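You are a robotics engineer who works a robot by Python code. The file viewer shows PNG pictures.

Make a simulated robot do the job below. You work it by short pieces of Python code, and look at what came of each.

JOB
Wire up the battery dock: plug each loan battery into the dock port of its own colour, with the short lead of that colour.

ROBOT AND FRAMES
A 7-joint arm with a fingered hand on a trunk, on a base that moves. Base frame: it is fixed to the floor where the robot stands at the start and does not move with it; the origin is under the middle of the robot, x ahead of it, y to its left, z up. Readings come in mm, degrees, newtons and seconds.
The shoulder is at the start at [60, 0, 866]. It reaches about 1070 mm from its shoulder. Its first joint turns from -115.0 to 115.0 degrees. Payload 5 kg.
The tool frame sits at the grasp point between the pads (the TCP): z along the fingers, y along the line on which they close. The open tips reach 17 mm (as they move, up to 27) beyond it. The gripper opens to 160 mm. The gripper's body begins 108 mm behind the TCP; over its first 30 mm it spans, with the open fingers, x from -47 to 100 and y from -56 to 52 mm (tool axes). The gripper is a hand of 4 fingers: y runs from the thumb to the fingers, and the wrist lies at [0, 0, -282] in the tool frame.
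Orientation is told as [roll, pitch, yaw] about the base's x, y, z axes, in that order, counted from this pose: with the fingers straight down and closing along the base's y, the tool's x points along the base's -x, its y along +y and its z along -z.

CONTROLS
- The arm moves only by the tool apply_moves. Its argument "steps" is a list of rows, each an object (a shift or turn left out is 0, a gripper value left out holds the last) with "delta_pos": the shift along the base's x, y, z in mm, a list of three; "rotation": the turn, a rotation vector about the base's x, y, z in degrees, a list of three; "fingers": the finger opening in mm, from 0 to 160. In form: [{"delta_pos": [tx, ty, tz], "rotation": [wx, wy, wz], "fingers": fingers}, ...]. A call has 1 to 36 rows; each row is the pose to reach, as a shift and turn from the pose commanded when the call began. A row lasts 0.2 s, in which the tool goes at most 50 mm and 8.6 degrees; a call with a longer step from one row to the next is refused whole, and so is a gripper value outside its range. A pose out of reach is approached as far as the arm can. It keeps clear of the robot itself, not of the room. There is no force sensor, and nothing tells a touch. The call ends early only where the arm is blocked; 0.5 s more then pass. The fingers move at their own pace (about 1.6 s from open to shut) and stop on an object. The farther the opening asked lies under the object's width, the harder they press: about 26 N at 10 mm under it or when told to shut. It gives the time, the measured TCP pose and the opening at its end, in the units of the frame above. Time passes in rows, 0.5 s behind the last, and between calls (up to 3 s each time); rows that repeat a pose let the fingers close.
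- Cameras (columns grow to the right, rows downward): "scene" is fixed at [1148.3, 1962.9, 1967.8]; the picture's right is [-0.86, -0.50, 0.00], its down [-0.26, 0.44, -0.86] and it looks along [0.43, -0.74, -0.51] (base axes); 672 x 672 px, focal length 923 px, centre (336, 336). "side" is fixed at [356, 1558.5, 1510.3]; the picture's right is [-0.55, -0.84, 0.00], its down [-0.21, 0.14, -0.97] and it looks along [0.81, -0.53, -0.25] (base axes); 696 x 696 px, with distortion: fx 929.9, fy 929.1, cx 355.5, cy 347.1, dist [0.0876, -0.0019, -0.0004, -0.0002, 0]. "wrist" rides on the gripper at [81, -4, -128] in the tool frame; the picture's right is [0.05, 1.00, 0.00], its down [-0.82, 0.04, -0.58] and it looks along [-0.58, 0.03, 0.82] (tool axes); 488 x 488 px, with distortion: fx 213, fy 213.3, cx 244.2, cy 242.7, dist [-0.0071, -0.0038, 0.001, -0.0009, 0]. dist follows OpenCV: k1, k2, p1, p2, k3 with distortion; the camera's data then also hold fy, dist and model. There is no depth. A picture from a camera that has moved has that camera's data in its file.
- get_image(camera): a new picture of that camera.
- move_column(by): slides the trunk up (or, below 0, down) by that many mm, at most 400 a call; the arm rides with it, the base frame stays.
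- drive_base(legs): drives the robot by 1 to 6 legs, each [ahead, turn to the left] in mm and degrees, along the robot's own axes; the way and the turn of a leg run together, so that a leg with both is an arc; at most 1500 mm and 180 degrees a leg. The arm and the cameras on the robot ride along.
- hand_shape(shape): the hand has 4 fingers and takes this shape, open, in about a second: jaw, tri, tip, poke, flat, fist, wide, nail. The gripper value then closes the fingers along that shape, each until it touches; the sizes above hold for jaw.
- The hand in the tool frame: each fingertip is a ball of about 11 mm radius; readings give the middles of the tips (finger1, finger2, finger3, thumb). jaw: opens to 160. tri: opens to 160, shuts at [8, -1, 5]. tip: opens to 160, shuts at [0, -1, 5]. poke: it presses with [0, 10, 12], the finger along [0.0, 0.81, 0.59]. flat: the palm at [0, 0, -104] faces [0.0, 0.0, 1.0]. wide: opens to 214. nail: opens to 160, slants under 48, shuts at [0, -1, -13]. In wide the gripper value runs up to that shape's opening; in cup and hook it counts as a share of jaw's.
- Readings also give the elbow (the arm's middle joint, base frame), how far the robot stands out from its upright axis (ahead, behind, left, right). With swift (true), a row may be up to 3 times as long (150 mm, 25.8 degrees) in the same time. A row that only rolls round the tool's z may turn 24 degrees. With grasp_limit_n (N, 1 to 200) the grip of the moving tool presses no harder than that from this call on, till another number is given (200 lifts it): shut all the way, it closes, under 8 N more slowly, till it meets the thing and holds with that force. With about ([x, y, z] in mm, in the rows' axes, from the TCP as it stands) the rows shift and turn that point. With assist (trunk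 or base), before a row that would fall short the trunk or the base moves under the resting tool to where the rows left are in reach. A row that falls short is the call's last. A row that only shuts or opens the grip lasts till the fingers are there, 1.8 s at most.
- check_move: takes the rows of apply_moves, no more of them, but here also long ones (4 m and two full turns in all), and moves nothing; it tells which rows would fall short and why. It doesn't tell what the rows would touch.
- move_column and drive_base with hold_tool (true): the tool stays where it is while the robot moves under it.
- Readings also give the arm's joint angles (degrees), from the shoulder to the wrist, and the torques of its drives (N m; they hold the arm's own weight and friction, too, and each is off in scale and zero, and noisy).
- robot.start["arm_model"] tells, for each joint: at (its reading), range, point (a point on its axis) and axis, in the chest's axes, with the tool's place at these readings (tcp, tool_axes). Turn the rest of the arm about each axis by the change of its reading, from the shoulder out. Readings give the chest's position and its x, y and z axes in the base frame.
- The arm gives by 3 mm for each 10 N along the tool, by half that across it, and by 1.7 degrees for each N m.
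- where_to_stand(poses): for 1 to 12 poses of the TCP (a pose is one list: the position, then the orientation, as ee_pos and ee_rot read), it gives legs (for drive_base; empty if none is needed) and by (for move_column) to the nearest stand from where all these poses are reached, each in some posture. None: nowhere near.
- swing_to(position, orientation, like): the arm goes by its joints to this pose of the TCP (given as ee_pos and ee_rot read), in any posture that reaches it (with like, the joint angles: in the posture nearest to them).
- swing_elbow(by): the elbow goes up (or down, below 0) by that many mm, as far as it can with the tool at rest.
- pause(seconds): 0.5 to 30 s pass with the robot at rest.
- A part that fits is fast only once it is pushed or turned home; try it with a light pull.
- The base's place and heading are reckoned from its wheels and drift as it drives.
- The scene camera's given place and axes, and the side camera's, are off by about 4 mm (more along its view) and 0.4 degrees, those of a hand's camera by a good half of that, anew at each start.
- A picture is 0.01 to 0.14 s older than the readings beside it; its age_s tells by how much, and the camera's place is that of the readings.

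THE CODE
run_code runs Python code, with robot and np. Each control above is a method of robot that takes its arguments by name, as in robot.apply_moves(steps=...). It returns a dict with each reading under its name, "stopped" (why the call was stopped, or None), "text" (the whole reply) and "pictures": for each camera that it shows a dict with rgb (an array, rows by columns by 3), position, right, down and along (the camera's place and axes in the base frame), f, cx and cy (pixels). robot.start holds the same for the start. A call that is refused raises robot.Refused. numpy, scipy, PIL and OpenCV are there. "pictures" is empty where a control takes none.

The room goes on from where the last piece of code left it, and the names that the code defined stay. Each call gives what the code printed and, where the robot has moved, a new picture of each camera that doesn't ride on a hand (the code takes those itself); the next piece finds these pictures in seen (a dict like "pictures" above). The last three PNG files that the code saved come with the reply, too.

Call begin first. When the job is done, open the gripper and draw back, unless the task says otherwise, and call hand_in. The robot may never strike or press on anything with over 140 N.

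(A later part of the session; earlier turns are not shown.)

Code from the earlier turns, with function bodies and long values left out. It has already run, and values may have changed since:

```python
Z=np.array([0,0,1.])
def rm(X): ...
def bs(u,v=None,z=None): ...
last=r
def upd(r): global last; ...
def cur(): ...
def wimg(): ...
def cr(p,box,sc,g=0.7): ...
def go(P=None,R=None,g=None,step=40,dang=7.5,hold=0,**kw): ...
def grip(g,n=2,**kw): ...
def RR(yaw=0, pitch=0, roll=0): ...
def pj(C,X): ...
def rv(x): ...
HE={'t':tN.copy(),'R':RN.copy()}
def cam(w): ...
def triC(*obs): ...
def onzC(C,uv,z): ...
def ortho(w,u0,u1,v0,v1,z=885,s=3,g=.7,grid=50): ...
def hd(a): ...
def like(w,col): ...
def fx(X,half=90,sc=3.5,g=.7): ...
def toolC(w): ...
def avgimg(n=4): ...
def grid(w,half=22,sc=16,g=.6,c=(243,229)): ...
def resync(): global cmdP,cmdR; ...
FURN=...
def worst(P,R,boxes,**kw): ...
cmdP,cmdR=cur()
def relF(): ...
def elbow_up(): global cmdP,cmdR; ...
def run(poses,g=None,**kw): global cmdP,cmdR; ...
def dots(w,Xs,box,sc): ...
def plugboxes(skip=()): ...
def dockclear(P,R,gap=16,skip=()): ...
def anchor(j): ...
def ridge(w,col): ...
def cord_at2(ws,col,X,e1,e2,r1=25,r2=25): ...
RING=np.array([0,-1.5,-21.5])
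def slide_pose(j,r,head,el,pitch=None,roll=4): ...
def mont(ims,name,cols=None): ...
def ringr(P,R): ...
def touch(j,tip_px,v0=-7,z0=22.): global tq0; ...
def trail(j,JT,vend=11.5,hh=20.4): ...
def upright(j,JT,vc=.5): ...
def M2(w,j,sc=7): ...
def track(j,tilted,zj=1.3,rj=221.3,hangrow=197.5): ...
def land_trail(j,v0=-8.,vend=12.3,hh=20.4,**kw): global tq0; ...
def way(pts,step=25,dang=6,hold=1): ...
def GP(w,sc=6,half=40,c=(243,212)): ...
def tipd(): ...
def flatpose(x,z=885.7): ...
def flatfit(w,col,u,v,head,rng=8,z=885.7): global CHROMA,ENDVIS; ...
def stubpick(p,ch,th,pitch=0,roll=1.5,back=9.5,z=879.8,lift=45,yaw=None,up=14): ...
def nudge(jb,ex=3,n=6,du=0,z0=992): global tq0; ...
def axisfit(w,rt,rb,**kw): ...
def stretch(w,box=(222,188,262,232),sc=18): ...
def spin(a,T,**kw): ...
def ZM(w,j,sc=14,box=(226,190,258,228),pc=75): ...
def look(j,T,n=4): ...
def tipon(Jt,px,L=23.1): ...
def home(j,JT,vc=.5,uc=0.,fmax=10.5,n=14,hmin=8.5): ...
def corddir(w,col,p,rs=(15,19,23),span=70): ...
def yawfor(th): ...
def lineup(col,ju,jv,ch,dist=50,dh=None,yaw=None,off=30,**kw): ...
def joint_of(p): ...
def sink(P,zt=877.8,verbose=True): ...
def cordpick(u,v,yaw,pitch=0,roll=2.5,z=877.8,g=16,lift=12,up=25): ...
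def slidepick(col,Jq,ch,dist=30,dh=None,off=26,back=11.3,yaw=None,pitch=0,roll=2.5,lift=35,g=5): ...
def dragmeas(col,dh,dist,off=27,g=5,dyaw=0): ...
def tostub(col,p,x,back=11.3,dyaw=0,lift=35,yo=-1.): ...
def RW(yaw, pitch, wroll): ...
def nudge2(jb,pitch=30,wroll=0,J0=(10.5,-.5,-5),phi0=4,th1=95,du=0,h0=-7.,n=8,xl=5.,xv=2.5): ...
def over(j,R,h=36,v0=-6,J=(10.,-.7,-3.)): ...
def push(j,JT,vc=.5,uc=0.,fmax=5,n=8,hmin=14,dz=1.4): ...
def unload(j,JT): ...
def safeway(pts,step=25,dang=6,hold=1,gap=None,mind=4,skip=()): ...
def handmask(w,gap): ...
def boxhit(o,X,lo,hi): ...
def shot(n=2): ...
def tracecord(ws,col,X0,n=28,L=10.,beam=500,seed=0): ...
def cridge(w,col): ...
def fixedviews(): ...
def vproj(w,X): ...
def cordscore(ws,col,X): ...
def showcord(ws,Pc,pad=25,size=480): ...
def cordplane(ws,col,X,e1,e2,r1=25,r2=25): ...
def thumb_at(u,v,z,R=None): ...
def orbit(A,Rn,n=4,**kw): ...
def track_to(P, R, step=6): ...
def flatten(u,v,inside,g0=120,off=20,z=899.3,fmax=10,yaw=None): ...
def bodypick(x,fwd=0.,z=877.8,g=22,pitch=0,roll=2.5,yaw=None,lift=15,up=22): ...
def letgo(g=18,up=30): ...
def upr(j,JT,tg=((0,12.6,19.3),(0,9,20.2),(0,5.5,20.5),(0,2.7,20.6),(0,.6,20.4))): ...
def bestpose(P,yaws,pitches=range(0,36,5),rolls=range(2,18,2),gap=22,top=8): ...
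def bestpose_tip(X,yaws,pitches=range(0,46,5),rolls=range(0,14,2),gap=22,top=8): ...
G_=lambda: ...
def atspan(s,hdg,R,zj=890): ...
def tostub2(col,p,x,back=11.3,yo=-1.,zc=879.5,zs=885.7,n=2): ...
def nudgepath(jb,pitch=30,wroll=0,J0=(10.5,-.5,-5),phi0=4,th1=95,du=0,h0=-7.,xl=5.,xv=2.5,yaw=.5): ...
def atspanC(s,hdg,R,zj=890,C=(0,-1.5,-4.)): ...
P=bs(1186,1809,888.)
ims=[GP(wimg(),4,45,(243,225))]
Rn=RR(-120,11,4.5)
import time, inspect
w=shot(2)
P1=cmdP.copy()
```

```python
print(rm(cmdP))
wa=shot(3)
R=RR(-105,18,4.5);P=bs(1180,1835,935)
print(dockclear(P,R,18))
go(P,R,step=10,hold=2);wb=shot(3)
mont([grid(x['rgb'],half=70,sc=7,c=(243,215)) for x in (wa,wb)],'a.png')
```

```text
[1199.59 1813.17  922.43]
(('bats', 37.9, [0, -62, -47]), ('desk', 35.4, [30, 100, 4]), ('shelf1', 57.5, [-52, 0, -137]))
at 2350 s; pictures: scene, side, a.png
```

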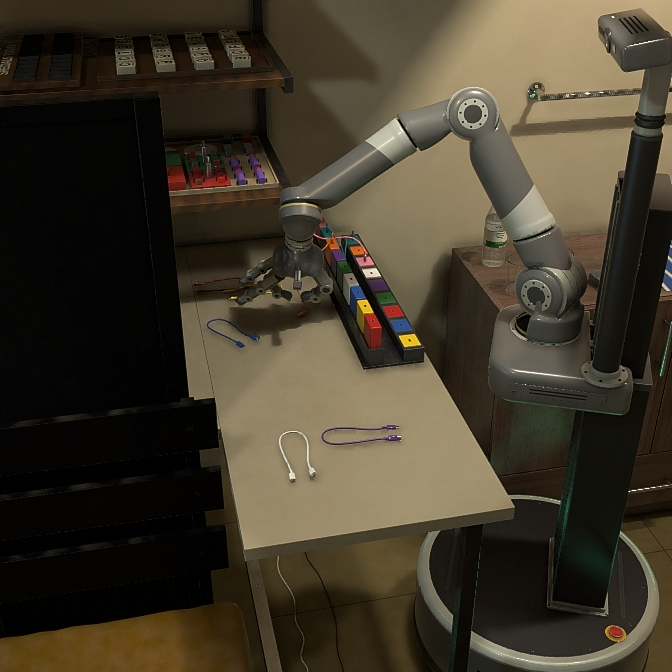

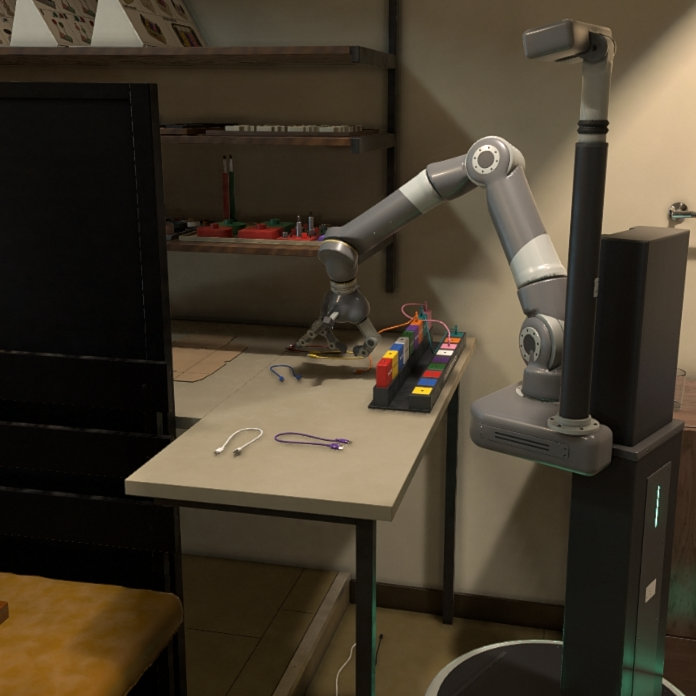

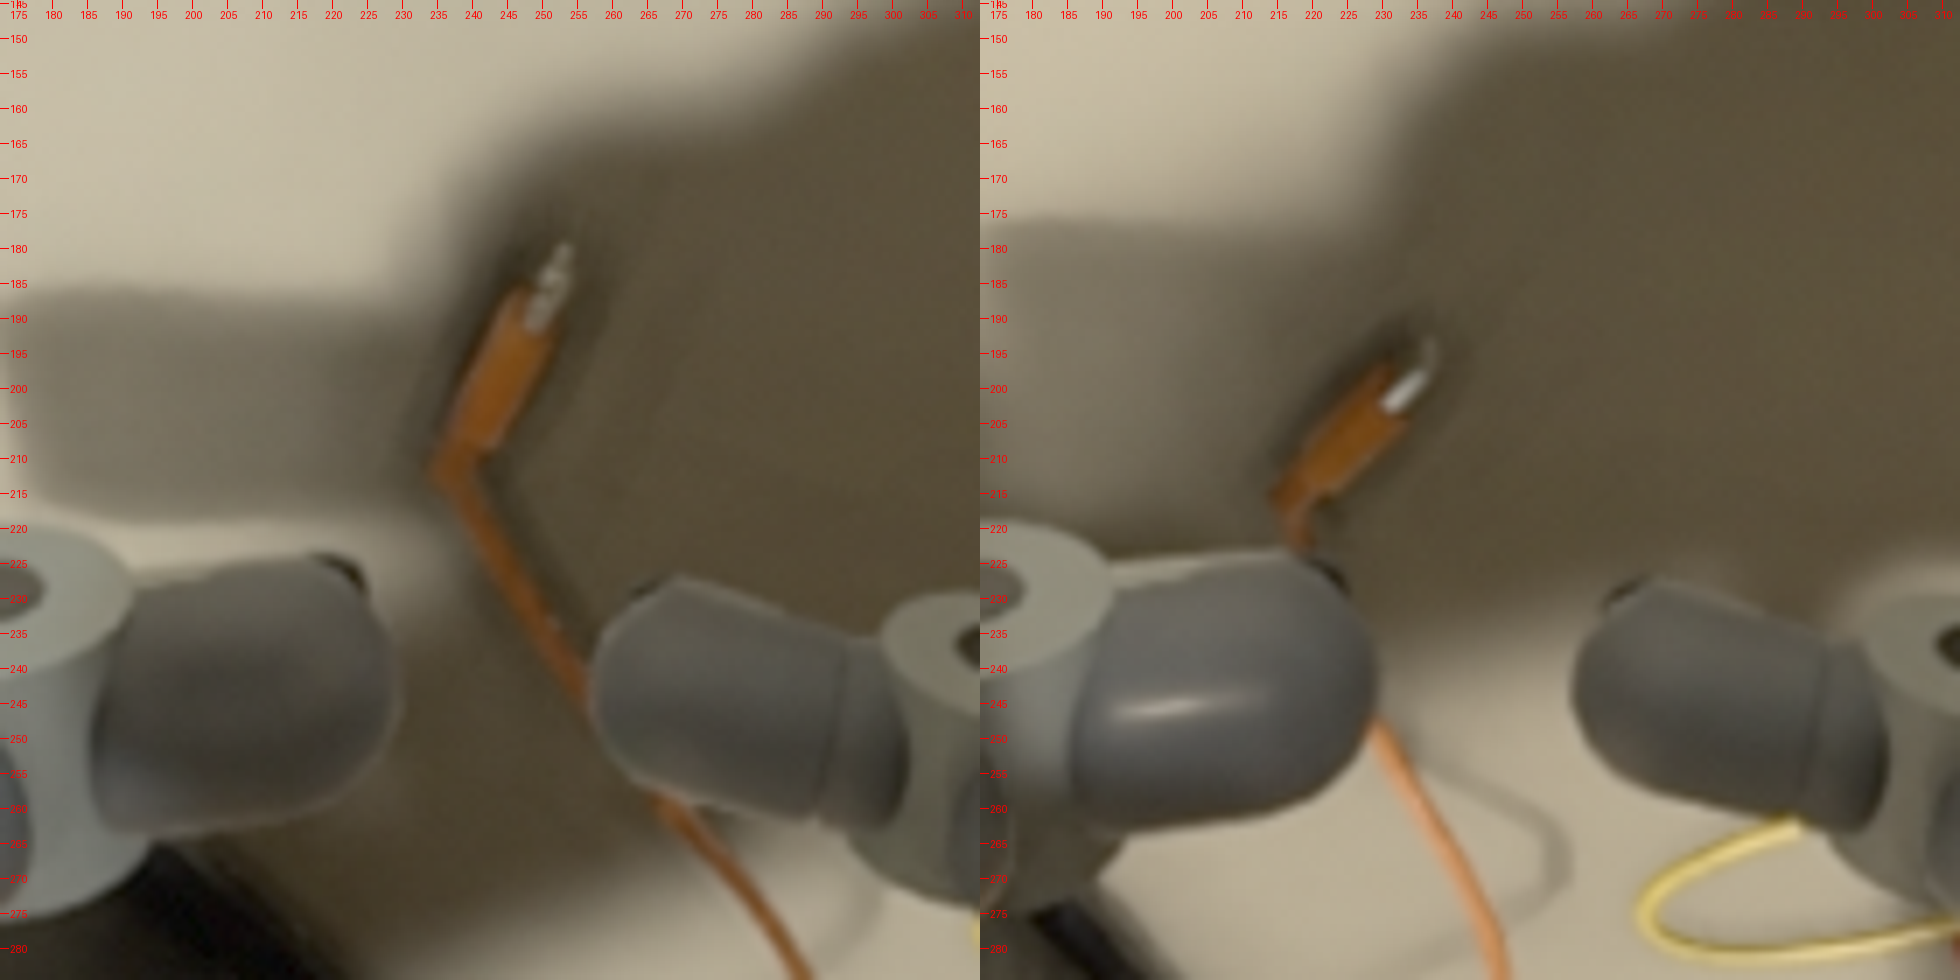

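```python
def tri2(wa,pa,wb,polyb,zs=np.arange(880,940,.25)):
    polyb=np.array(polyb,float);T=np.linspace(0,1,40)[:,None];Q=np.concatenate([a+(b-a)*T for a,b in zip(polyb[:-1],polyb[1:])]);out=[]
    for q in pa:
        X=np.array([onzC(cam(wa),q,z) for z in zs]);uv=pj(cam(wb),X);d=np.linalg.norm(uv[:,None]-Q,axis=-1).min(1);i=d.argmin();out.append(X[i]);print(q,rm(X[i]),uv[i],round(d[i],2))
    return np.array(out)
X=tri2(wa,[(237.7,212),(241,219),(245,226),(250,234),(255,242),(268,260),(279,274)],wb,[(216.5,215),(218.5,222),(229.5,247.5),(240,267),(246,280),(249,300)])
print(rm(triC([cam(wa),cam(wb)],[(249.5,191),(231,202.5)])) if 0 else '')
```

```text
(237.7, 212) [1211.97 1804.92  881.  ] [216.65 214.91] 0.17
(241, 219) [1218.76 1804.69  883.5 ] [218.31 221.26] 0.02
(245, 226) [1200.4 1815.   916.5] [223.58 233.78] 0.01
(250, 234) [1195.08 1819.98  932.25] [228.08 244.2 ] 0.03
(255, 242) [1214.58 1816.23  921.5 ] [229.12 247.66] 0.42
(268, 260) [1289.69 1803.97  881.5 ] [233.24 256.41] 0.93
(279, 274) [1238.16 1824.    939.5 ] [243.85 276.54] 0.5
at 2350 s; pictures: none, as the robot has not moved
```

```python
R=RR(-85,14,4.5);P=bs(1195,1812,930)
print(dockclear(P,R,18))
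go(P,R,step=10,hold=2);wc=shot(3)
mont([grid(x['rgb'],half=70,sc=7,c=(243,215)) for x in (wa,wc)],'a.png')
```

```text
(('bats', 8.7, [0, -62, -47]), ('bats', 9.9, [0, -61, -47]), ('shelf1', 35.3, [0, 0, -235]))
at 2351 s; pictures: scene, side, a.png
```

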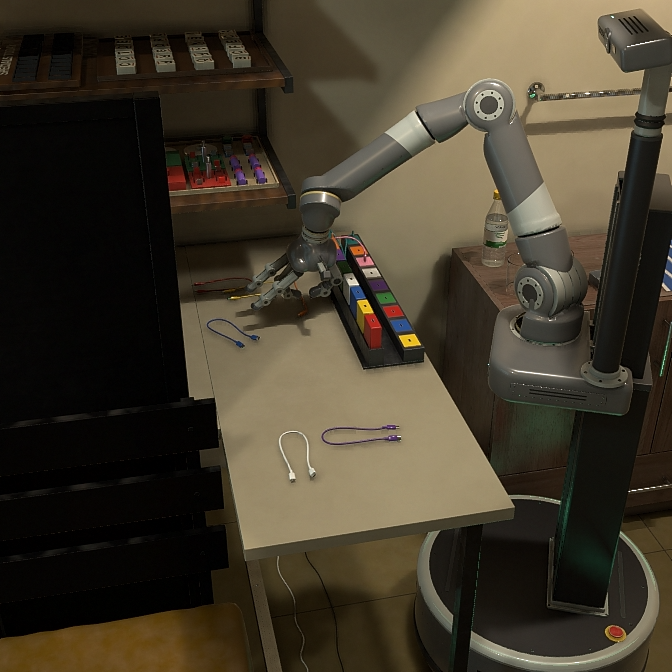

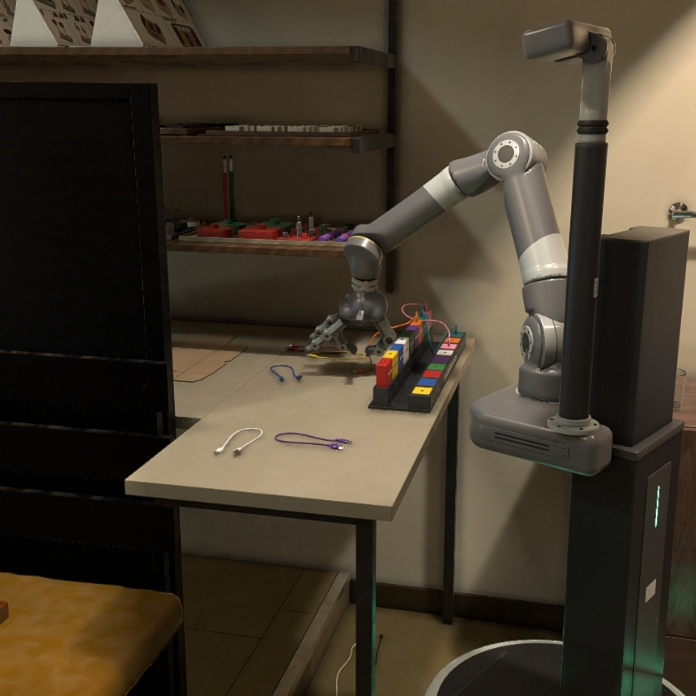

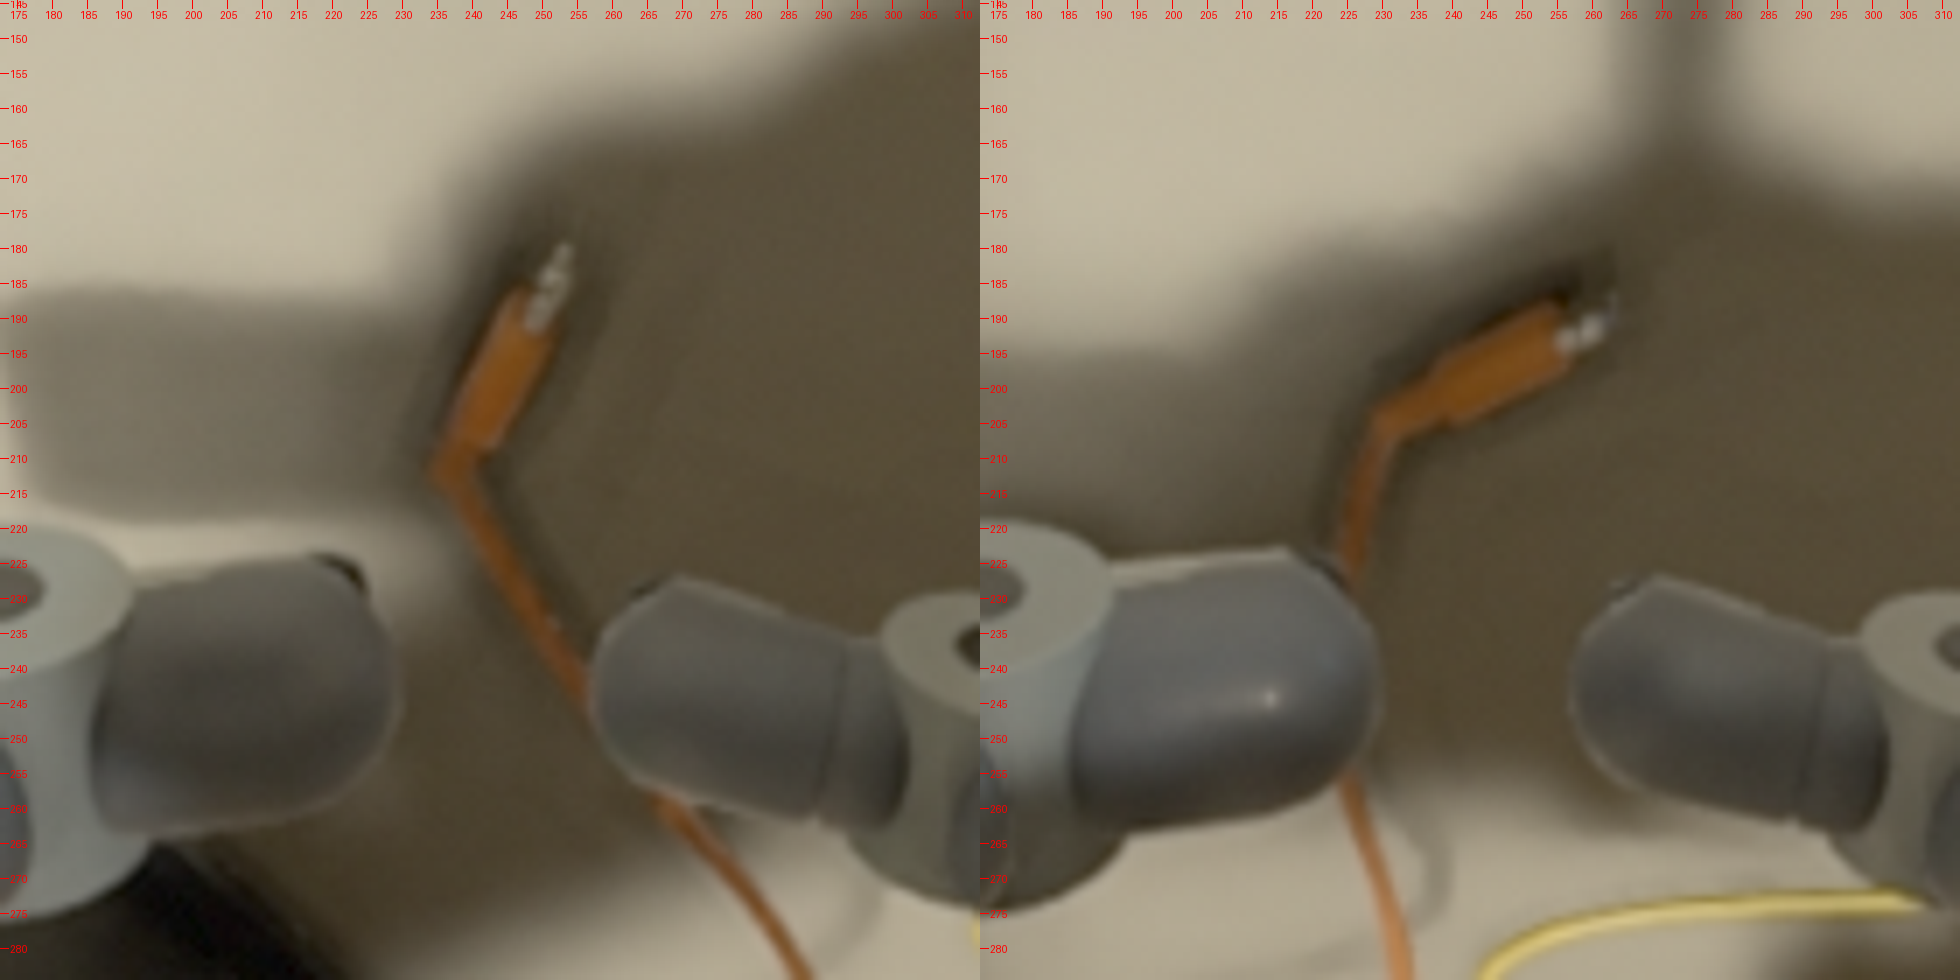

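```python
X=tri2(wa,[(237.5,212),(241,219),(245,226),(250,234),(255,242),(268,260),(279,274)],wc,[(230.5,204),(227.5,212),(225.3,224),(224.5,240),(225.5,257),(230,270),(233,283),(236,300)])
```

```text
(237.5, 212) [1210.08 1805.56  883.5 ] [230.28 204.6 ] 0.02
(241, 219) [1219.93 1804.21  882.  ] [227.68 211.61] 0.03
(245, 226) [1229.51 1803.68  882.  ] [226.17 219.01] 0.08
(250, 234) [1240.79 1803.67  882.75] [225.11 227.66] 0.03
(255, 242) [1251.43 1804.12  885.  ] [224.64 236.39] 0.09
(268, 260) [1276.98 1807.3   891.75] [225.48 256.43] 0.14
(279, 274) [1286.31 1813.7   906.5 ] [230.58 272.45] 0.12
at 2351 s; pictures: none, as the robot has not moved
```

```python
R=RR(-108,14,4.5);P=bs(1219,1804.3,880)
print(dockclear(P,R,14),dockclear(P+Z*40,R,14))
for y_ in (-100,-104,-112,-116): print(y_,[d[:2] for d in dockclear(P,RR(y_,14,4.5),14)])
def jac():
    m=robot.start['arm_model'];return m
print(robot.start['arm_model'])
```

```text
(('desk', -7.3, [0, -25, -2]), ('desk', -17.5, [30, 100, 4]), ('shelf1', 19.4, [0, 0, -262])) (('bats', 8.5, [0, -62, -47]), ('bats', 9.1, [0, -61, -47]), ('shelf1', 12.4, [0, 0, -235]))
-100 [('desk', -7.3), ('desk', -17.5), ('shelf1', 21.2)]
-104 [('desk', -7.3), ('desk', -17.5), ('shelf1', 20.3)]
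-112 [('desk', -7.3), ('desk', -17.5), ('shelf1', 18.5)]
-116 [('desk', -7.3), ('desk', -17.5), ('shelf1', 17.5)]
{'at': [-25.45, 14.54, 19.87, 59.65, -55.87, 135.57, -97.5], 'range': [[-112.0, 112.0], [-18.0, 155.0], [-147.0, 147.0], [2.0, 147.0], [-164.0, 164.0], [-164.0, 164.0], [-172.0, 172.0]], 'point': [[60.0, -0.1, -99.9], [60.0, -0.1, 0.1], [86.3, 12.4, 112.4], [174.4, 69.2, 365.2], [256.4, 141.5, 438.9], [443.0, 317.1, 515.2], [443.0, 317.1, 445.2]], 'axis': [[0.0, 0.0001, -1.0], [-0.4297, 0.903, 0.0001], [0.2267, 0.1077, 0.968], [-0.7012, 0.7079, 0.0854], [0.6979, 0.6568, 0.2855], [0.1131, 0.8586, -0.4999], [0.0001, 0.0003, -1.0]], 'slides': [False, False, False, False, False, False, False], 'tcp': [443.0, 317.2, 233.5], 'tool_axes': [[-1.0, 0.0, -0.0001], [0.0, 1.0, 0.0003], [0.0001, 0.0003, -1.0]]}
at 2351 s; pictures: none, as the robot has not moved
```

```python
AM=robot.start['arm_model']
def jac(r=None):
    r=last if r is None else r
    q=np.array(r['joint angles']);Rc=np.eye(3);tc=np.zeros(3);ax=[];pt=[]
    for i in range(7):
        a=Rc@np.array(AM['axis'][i]);p=Rc@np.array(AM['point'][i])+tc;ax.append(a);pt.append(p)
        Q=rv(a/np.linalg.norm(a)*(q[i]-AM['at'][i]));Rc=Q@Rc;tc=Q@(tc-p)+p
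    T=Rc@np.array(AM['tcp'])+tc;CA=np.array(r['chest axes']).T
    return np.array([CA@np.cross(a,T-p)/1000 for a,p in zip(ax,pt)])
def tqs(n=3):
    out=[np.array(last['joint torques'])]
    for i in range(n-1): upd(robot.pause(seconds=.5));out.append(np.array(last['joint torques']))
    return np.mean(out,0)
TW=np.array([.15,.15,.1,.1,.03,.03,.03])
def force(t0,t=None):
    t=np.array(last['joint torques']) if t is None else t
    J=jac();F=np.linalg.lstsq(J/TW[:,None],(t-t0)/TW,rcond=None)[0];return rm(F)   # force the hand exerts
R=RR(-110,14,4.5)
go(bs(1205,1812,915),R,g=14,step=10,hold=2)
w=shot(2);off=cmdP-toolC(w)[0];print(rm(off))
Pg=bs(1218.5,1804.3,880)
go(Pg+Z*10+off*[1,1,0],step=6,hold=1);w0=wimg()
sink(Pg+off*[1,1,0],879.0);w1=shot(1);print(rm(toolC(w1)[0]))
mont([GP(w0),GP(w1)],'a.png')
```

```text
[0.58 0.67 0.98]
sunk [1218.54 1804.01  879.9 ] cmd [1218.97 1805.87  879.  ] tq -19.45
[1219.3  1804.2   879.96]
at 2356 s; pictures: scene, side, a.png
```

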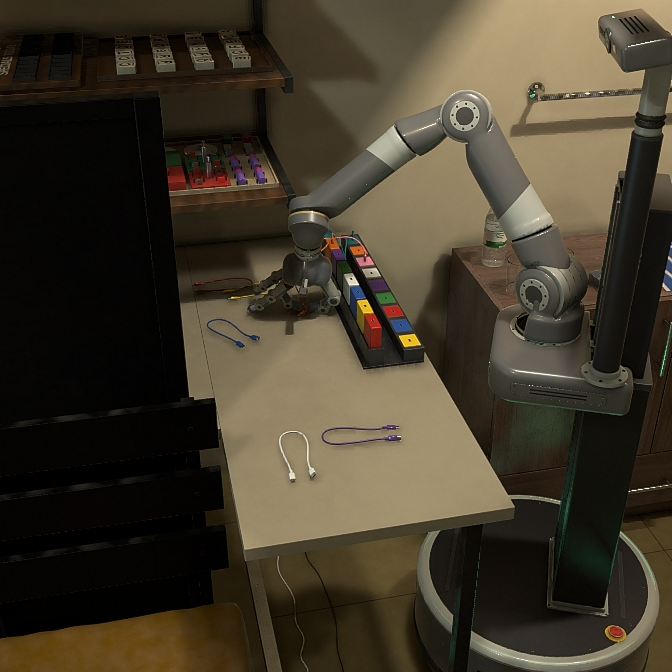

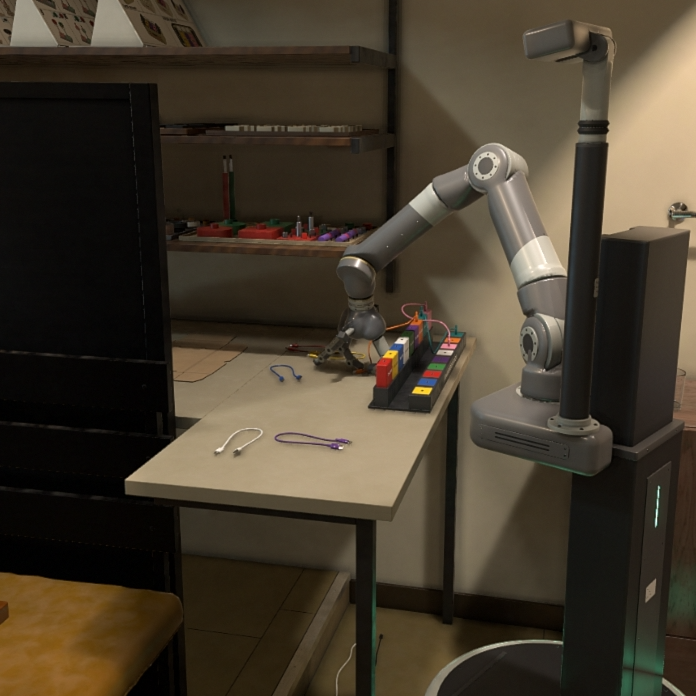

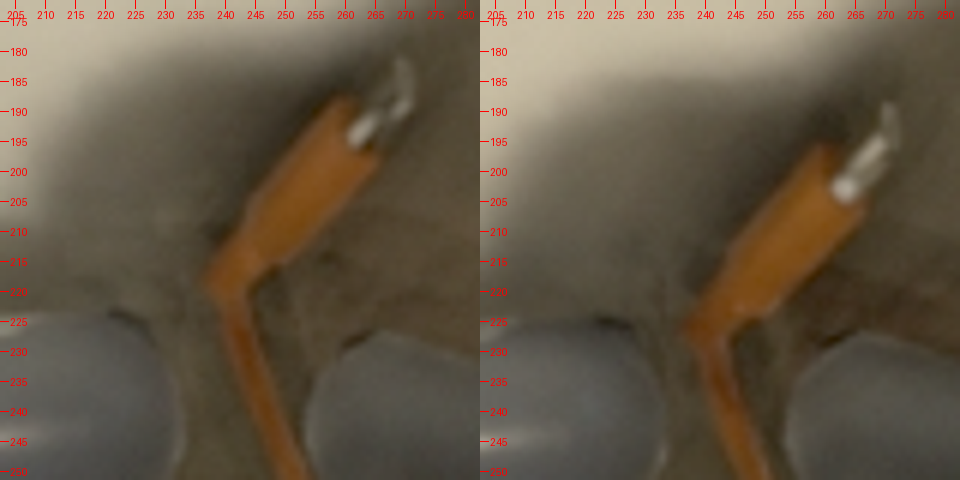

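```python
grip(0,4,grasp_limit_n=5);w2=wimg();print(tipd())
go(cmdP+Z*15,step=5,hold=1);w3=wimg()
go(cmdP+Z*25+hd(150)*12,step=6,hold=3);w4=wimg();print(tipd())
mont([GP(w2),GP(w3),GP(w4)],'a.png')
```

```text
17.7
17.6
at 2361 s; pictures: scene, side, a.png
```

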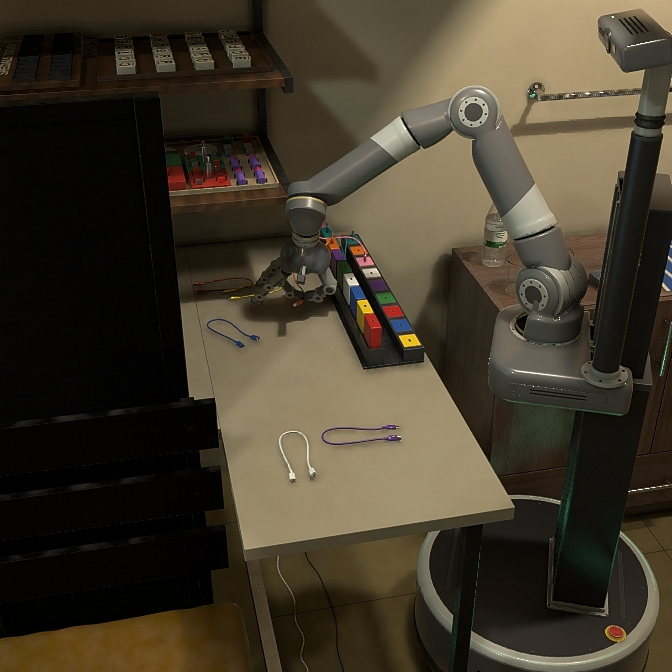

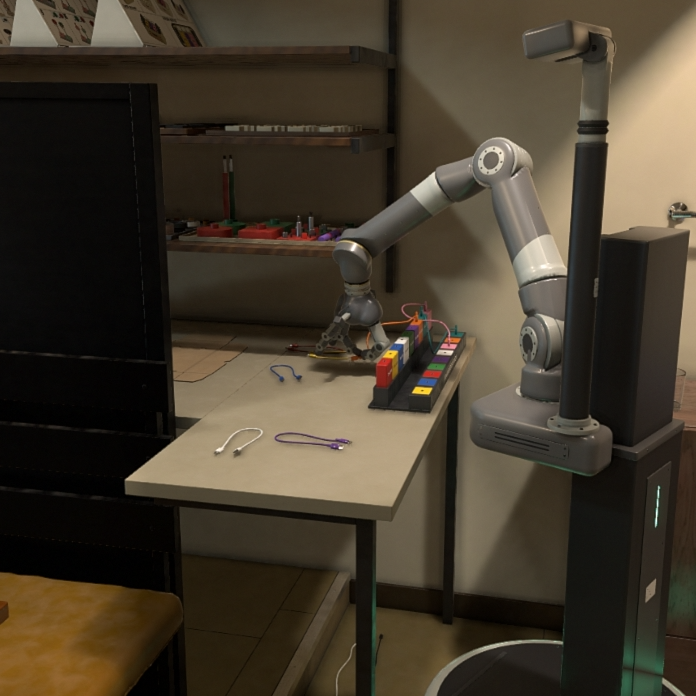

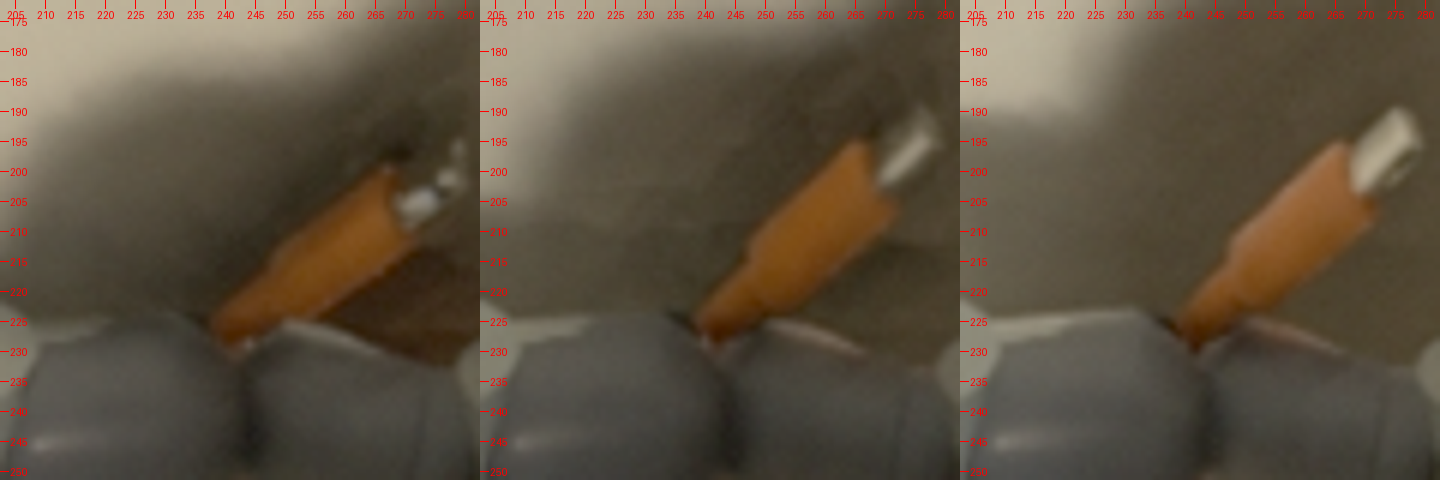

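```python
R=RR(-110,15,4.5)
go(bs(1216,1808,890),R,step=6,hold=1);go(bs(1216,1808,879.3),step=3,hold=1)
grip(5,3,grasp_limit_n=200);w1=wimg()
go(cmdP+hd(-12)*10+Z*.5,step=3,hold=1);go(cmdP-Z*.7,hold=1);w2=wimg()
print(worst(cmdP+Z*20,R,FURN,gap=5))
mont([GP(w1),GP(w2)],'a.png')
```

```text
('shelf1', 10.0, [0, 0, -235])
at 2368 s; pictures: scene, side, a.png
```

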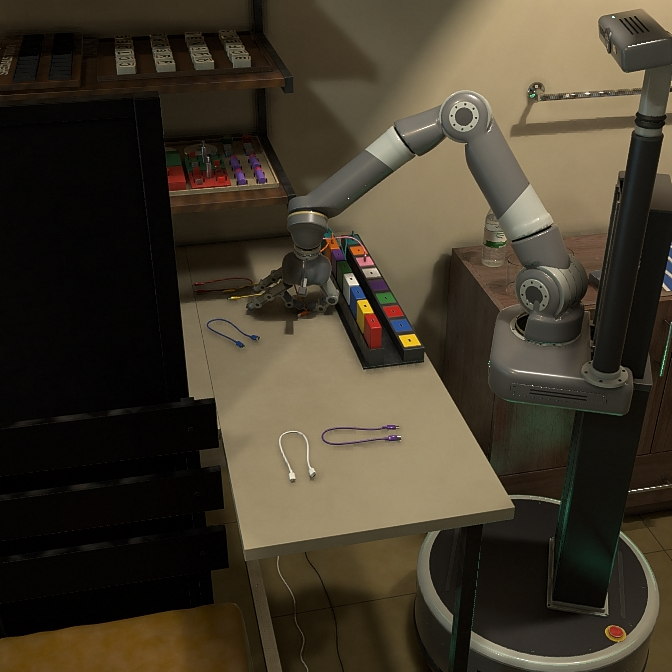

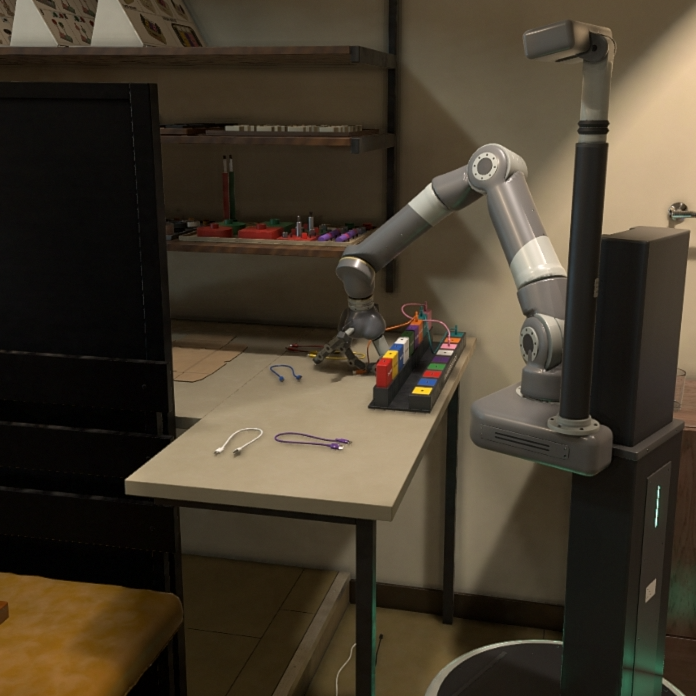

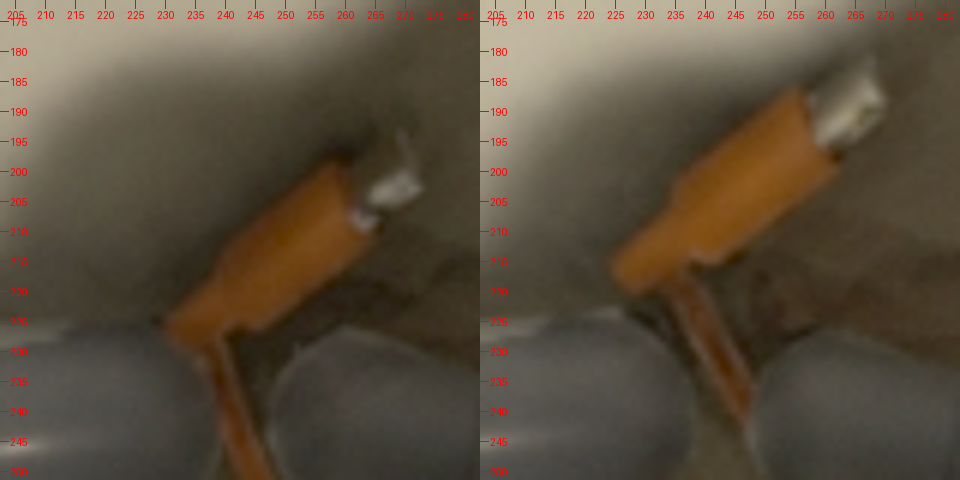

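```python
go(cmdP-hd(70)*1.,hold=1)
grip(0,4,grasp_limit_n=5);w2=wimg();print(tipd())
go(cmdP+Z*15+hd(160)*4,step=5,hold=1);w3=wimg()
go(cmdP+Z*25+hd(150)*14,step=6,hold=5);w4=wimg();print(tipd())
mont([GP(w2),GP(w3),GP(w4)],'a.png')
```

```text
19.299999999999997
19.299999999999997
at 2373 s; pictures: scene, side, a.png
```

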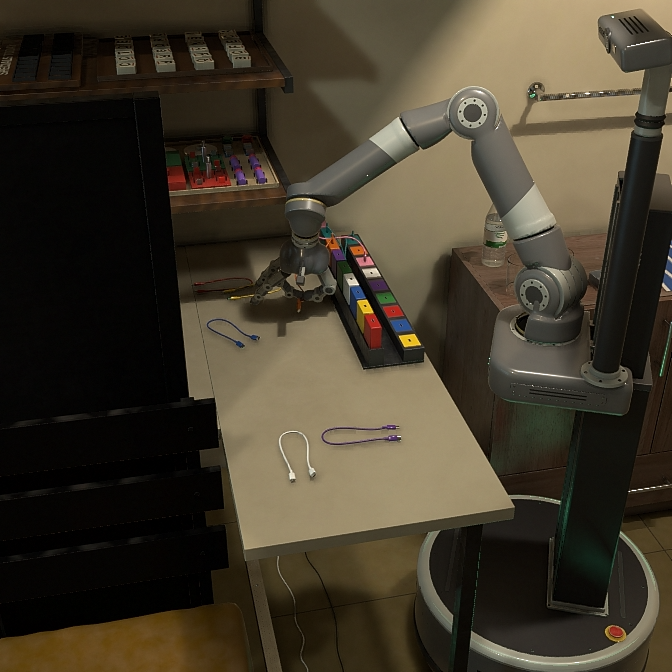

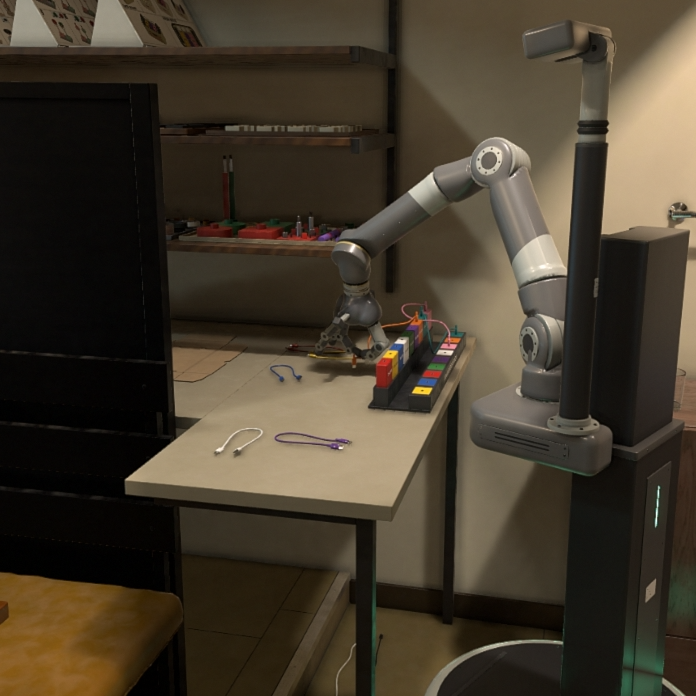

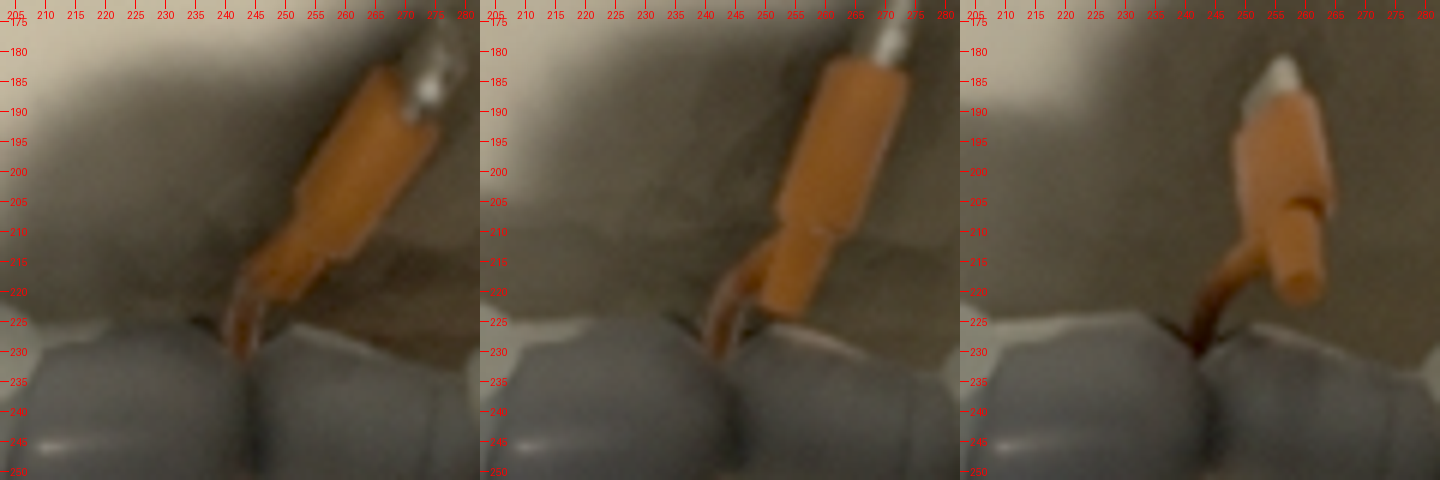

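```python
An=anchor(15);R=RR(-117,9,4.5)
safeway([(atspanC(225,152,R,935),R),(atspanC(246,153,R,945),R)],step=10,hold=2)
grip(0,3,grasp_limit_n=1);print(tipd())
t0=tqs(3);ims=[GP(wimg(),5,30,(246,208))]
for s in (250,254,257,260,262):
    go(atspanC(s,153,R,945),step=2,hold=2);F=force(t0);print(s,F,'%.2f'%(F@rm(hd(153))),tipd());ims.append(GP(wimg(),5,30,(246,208)))
    if F@rm(hd(153))>2.5:break
mont(ims+fx(bs(1260,1770,950),half=70,sc=4.2),'a.png',6)
```

```text
min dock ('bats', 19.6, [0, -61, -47]) [1201.84 1812.96  922.12] furn ('shelf1', 26.0, [0, 0, -235]) [1201.84 1812.96  922.12]
18.2
250 [ 0.18  0.22 -0.32] -0.06 18.2
254 [-0.71  0.39  0.09] 0.81 18.2
257 [-1.83  0.61 -0.32] 1.91 18.2
260 [-2.36  0.74 -0.35] 2.44 18.2
262 [-3.12  1.39 -0.51] 3.41 18.2
at 2383 s; pictures: scene, side, a.png
```

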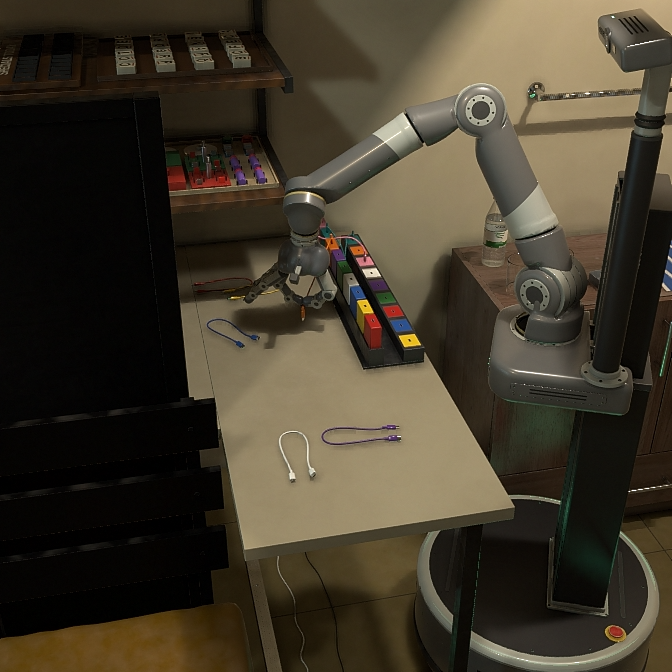

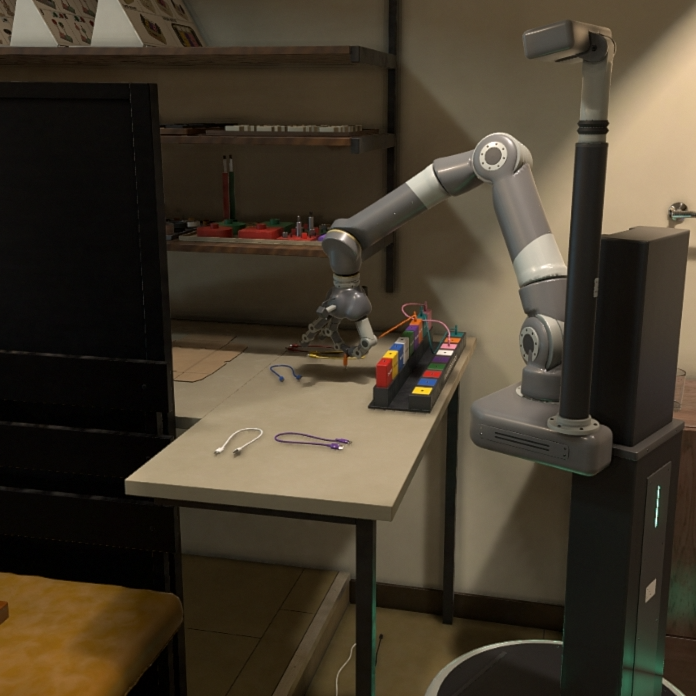

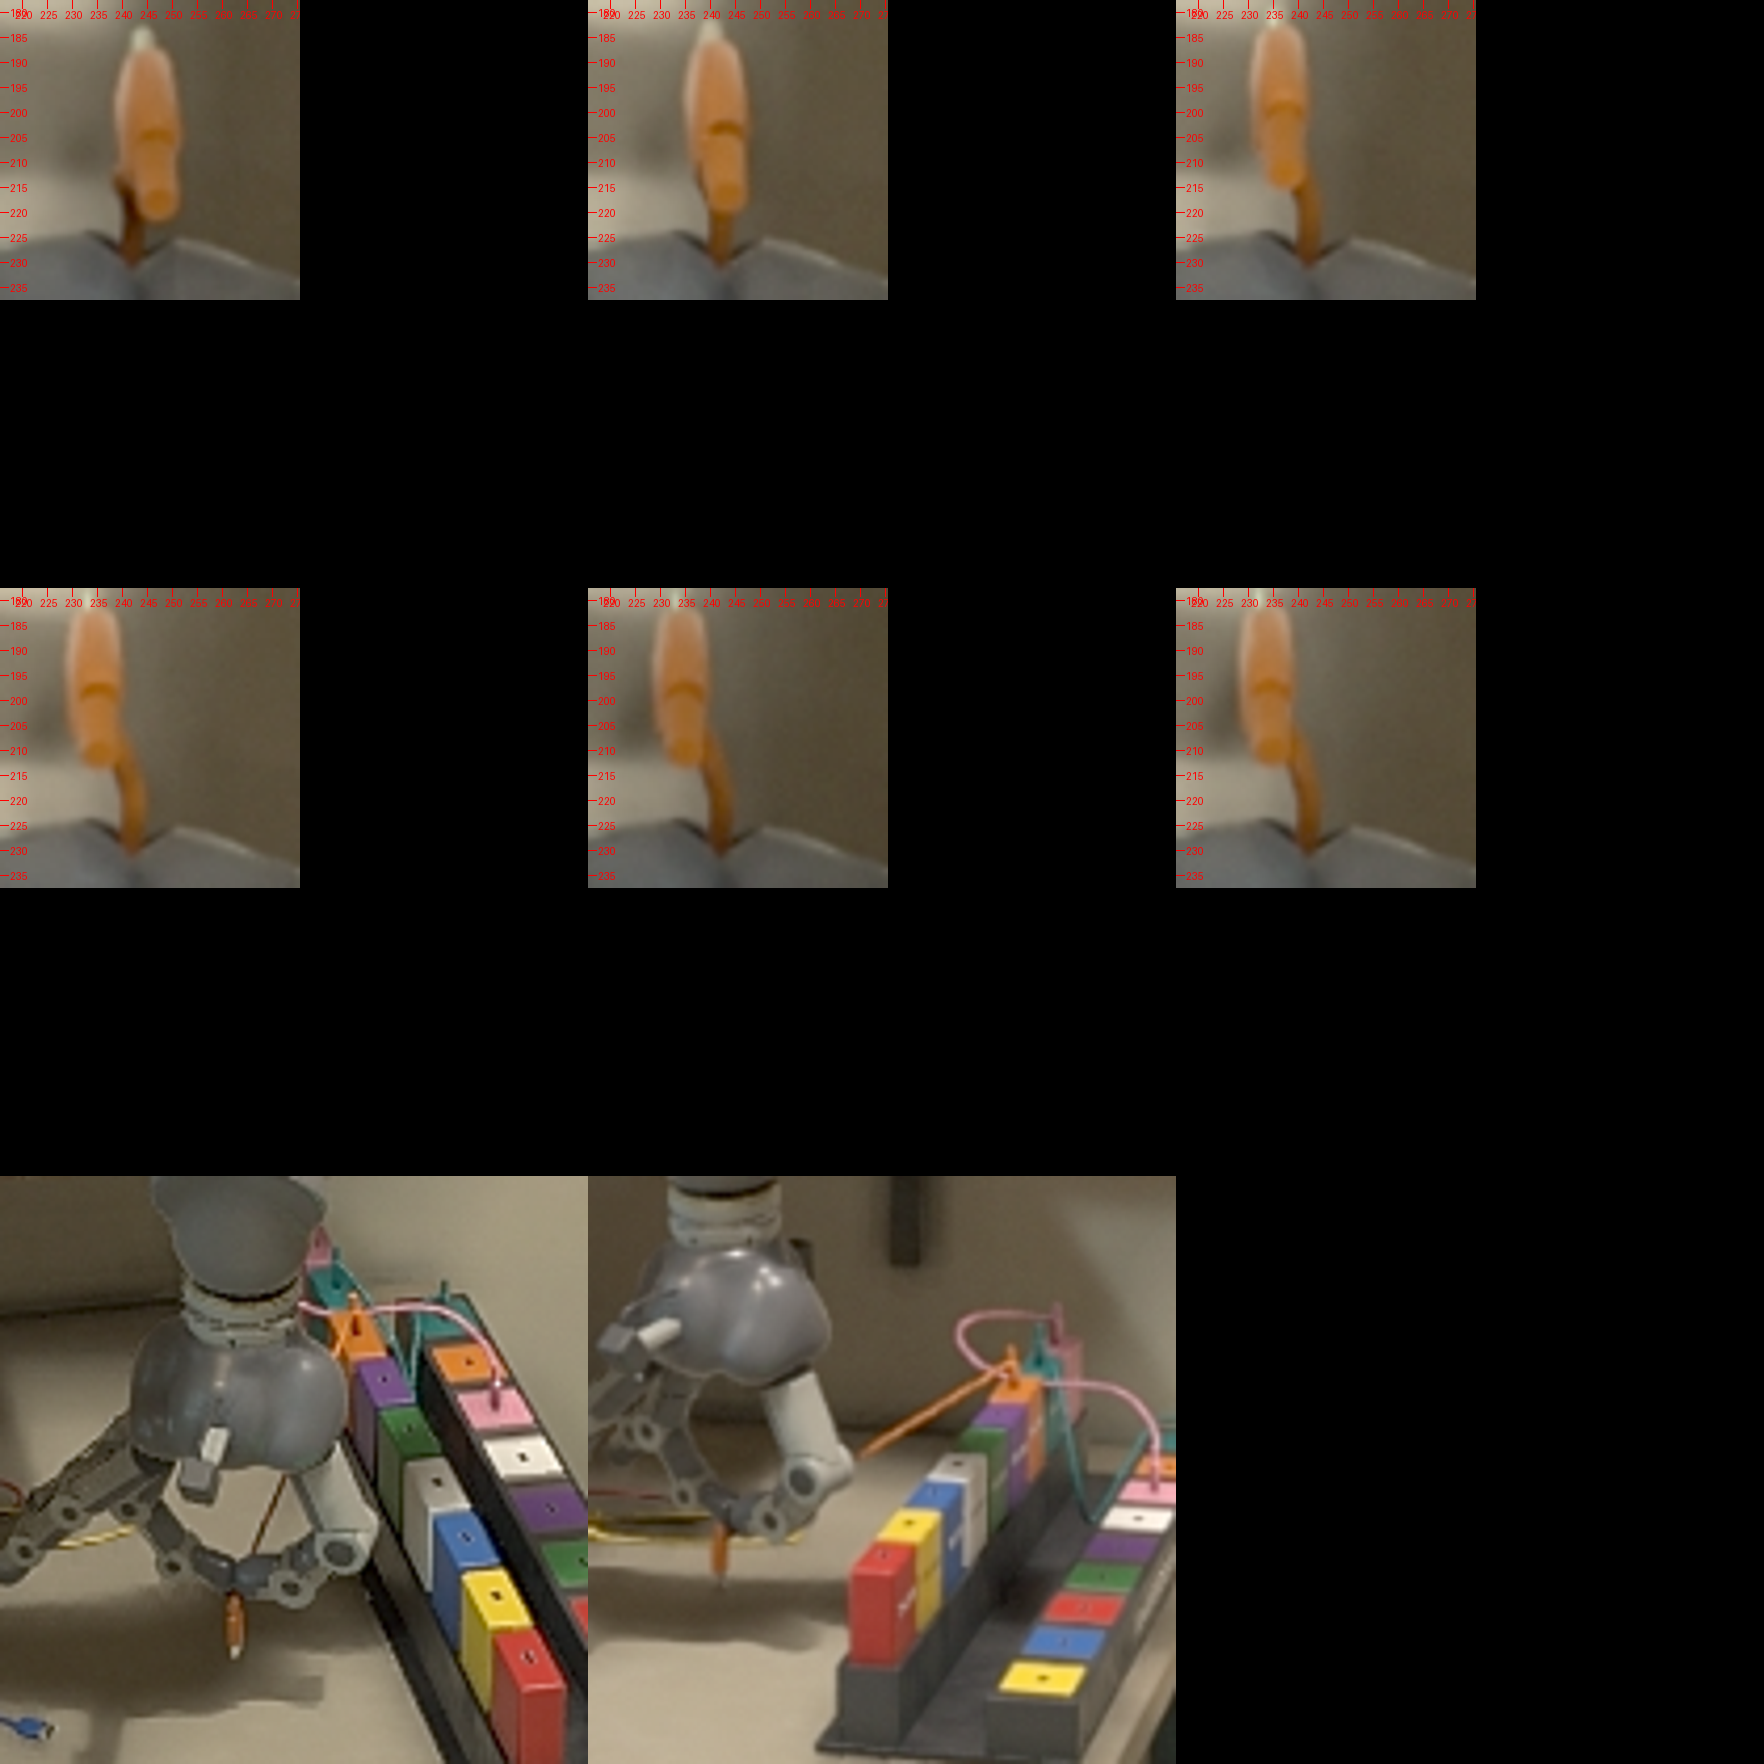

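```python
ims=[]
for s in (263.5,265,266.5,268,269.5,271):
    go(atspanC(s,153,R,945),step=2,hold=3);F=force(t0);f=F@rm(hd(153));print(s,F,'%.2f'%f,tipd());w=wimg();ims.append(GP(w,5,30,(246,208)))
    if f>4.9:break
mont(ims,'a.png',6)
```

```text
263.5 [-3.56  1.58 -1.2 ] 3.88 18.2
265 [0.33 0.   0.07] -0.29 18.2
266.5 [ 0.01 -0.19  0.22] -0.09 18.2
268 [ 0.22 -0.27  0.29] -0.32 18.2
269.5 [ 0.19 -0.19  0.09] -0.25 18.2
271 [ 0.15 -0.12  0.44] -0.19 18.2
at 2389 s; pictures: scene, side, a.png
```

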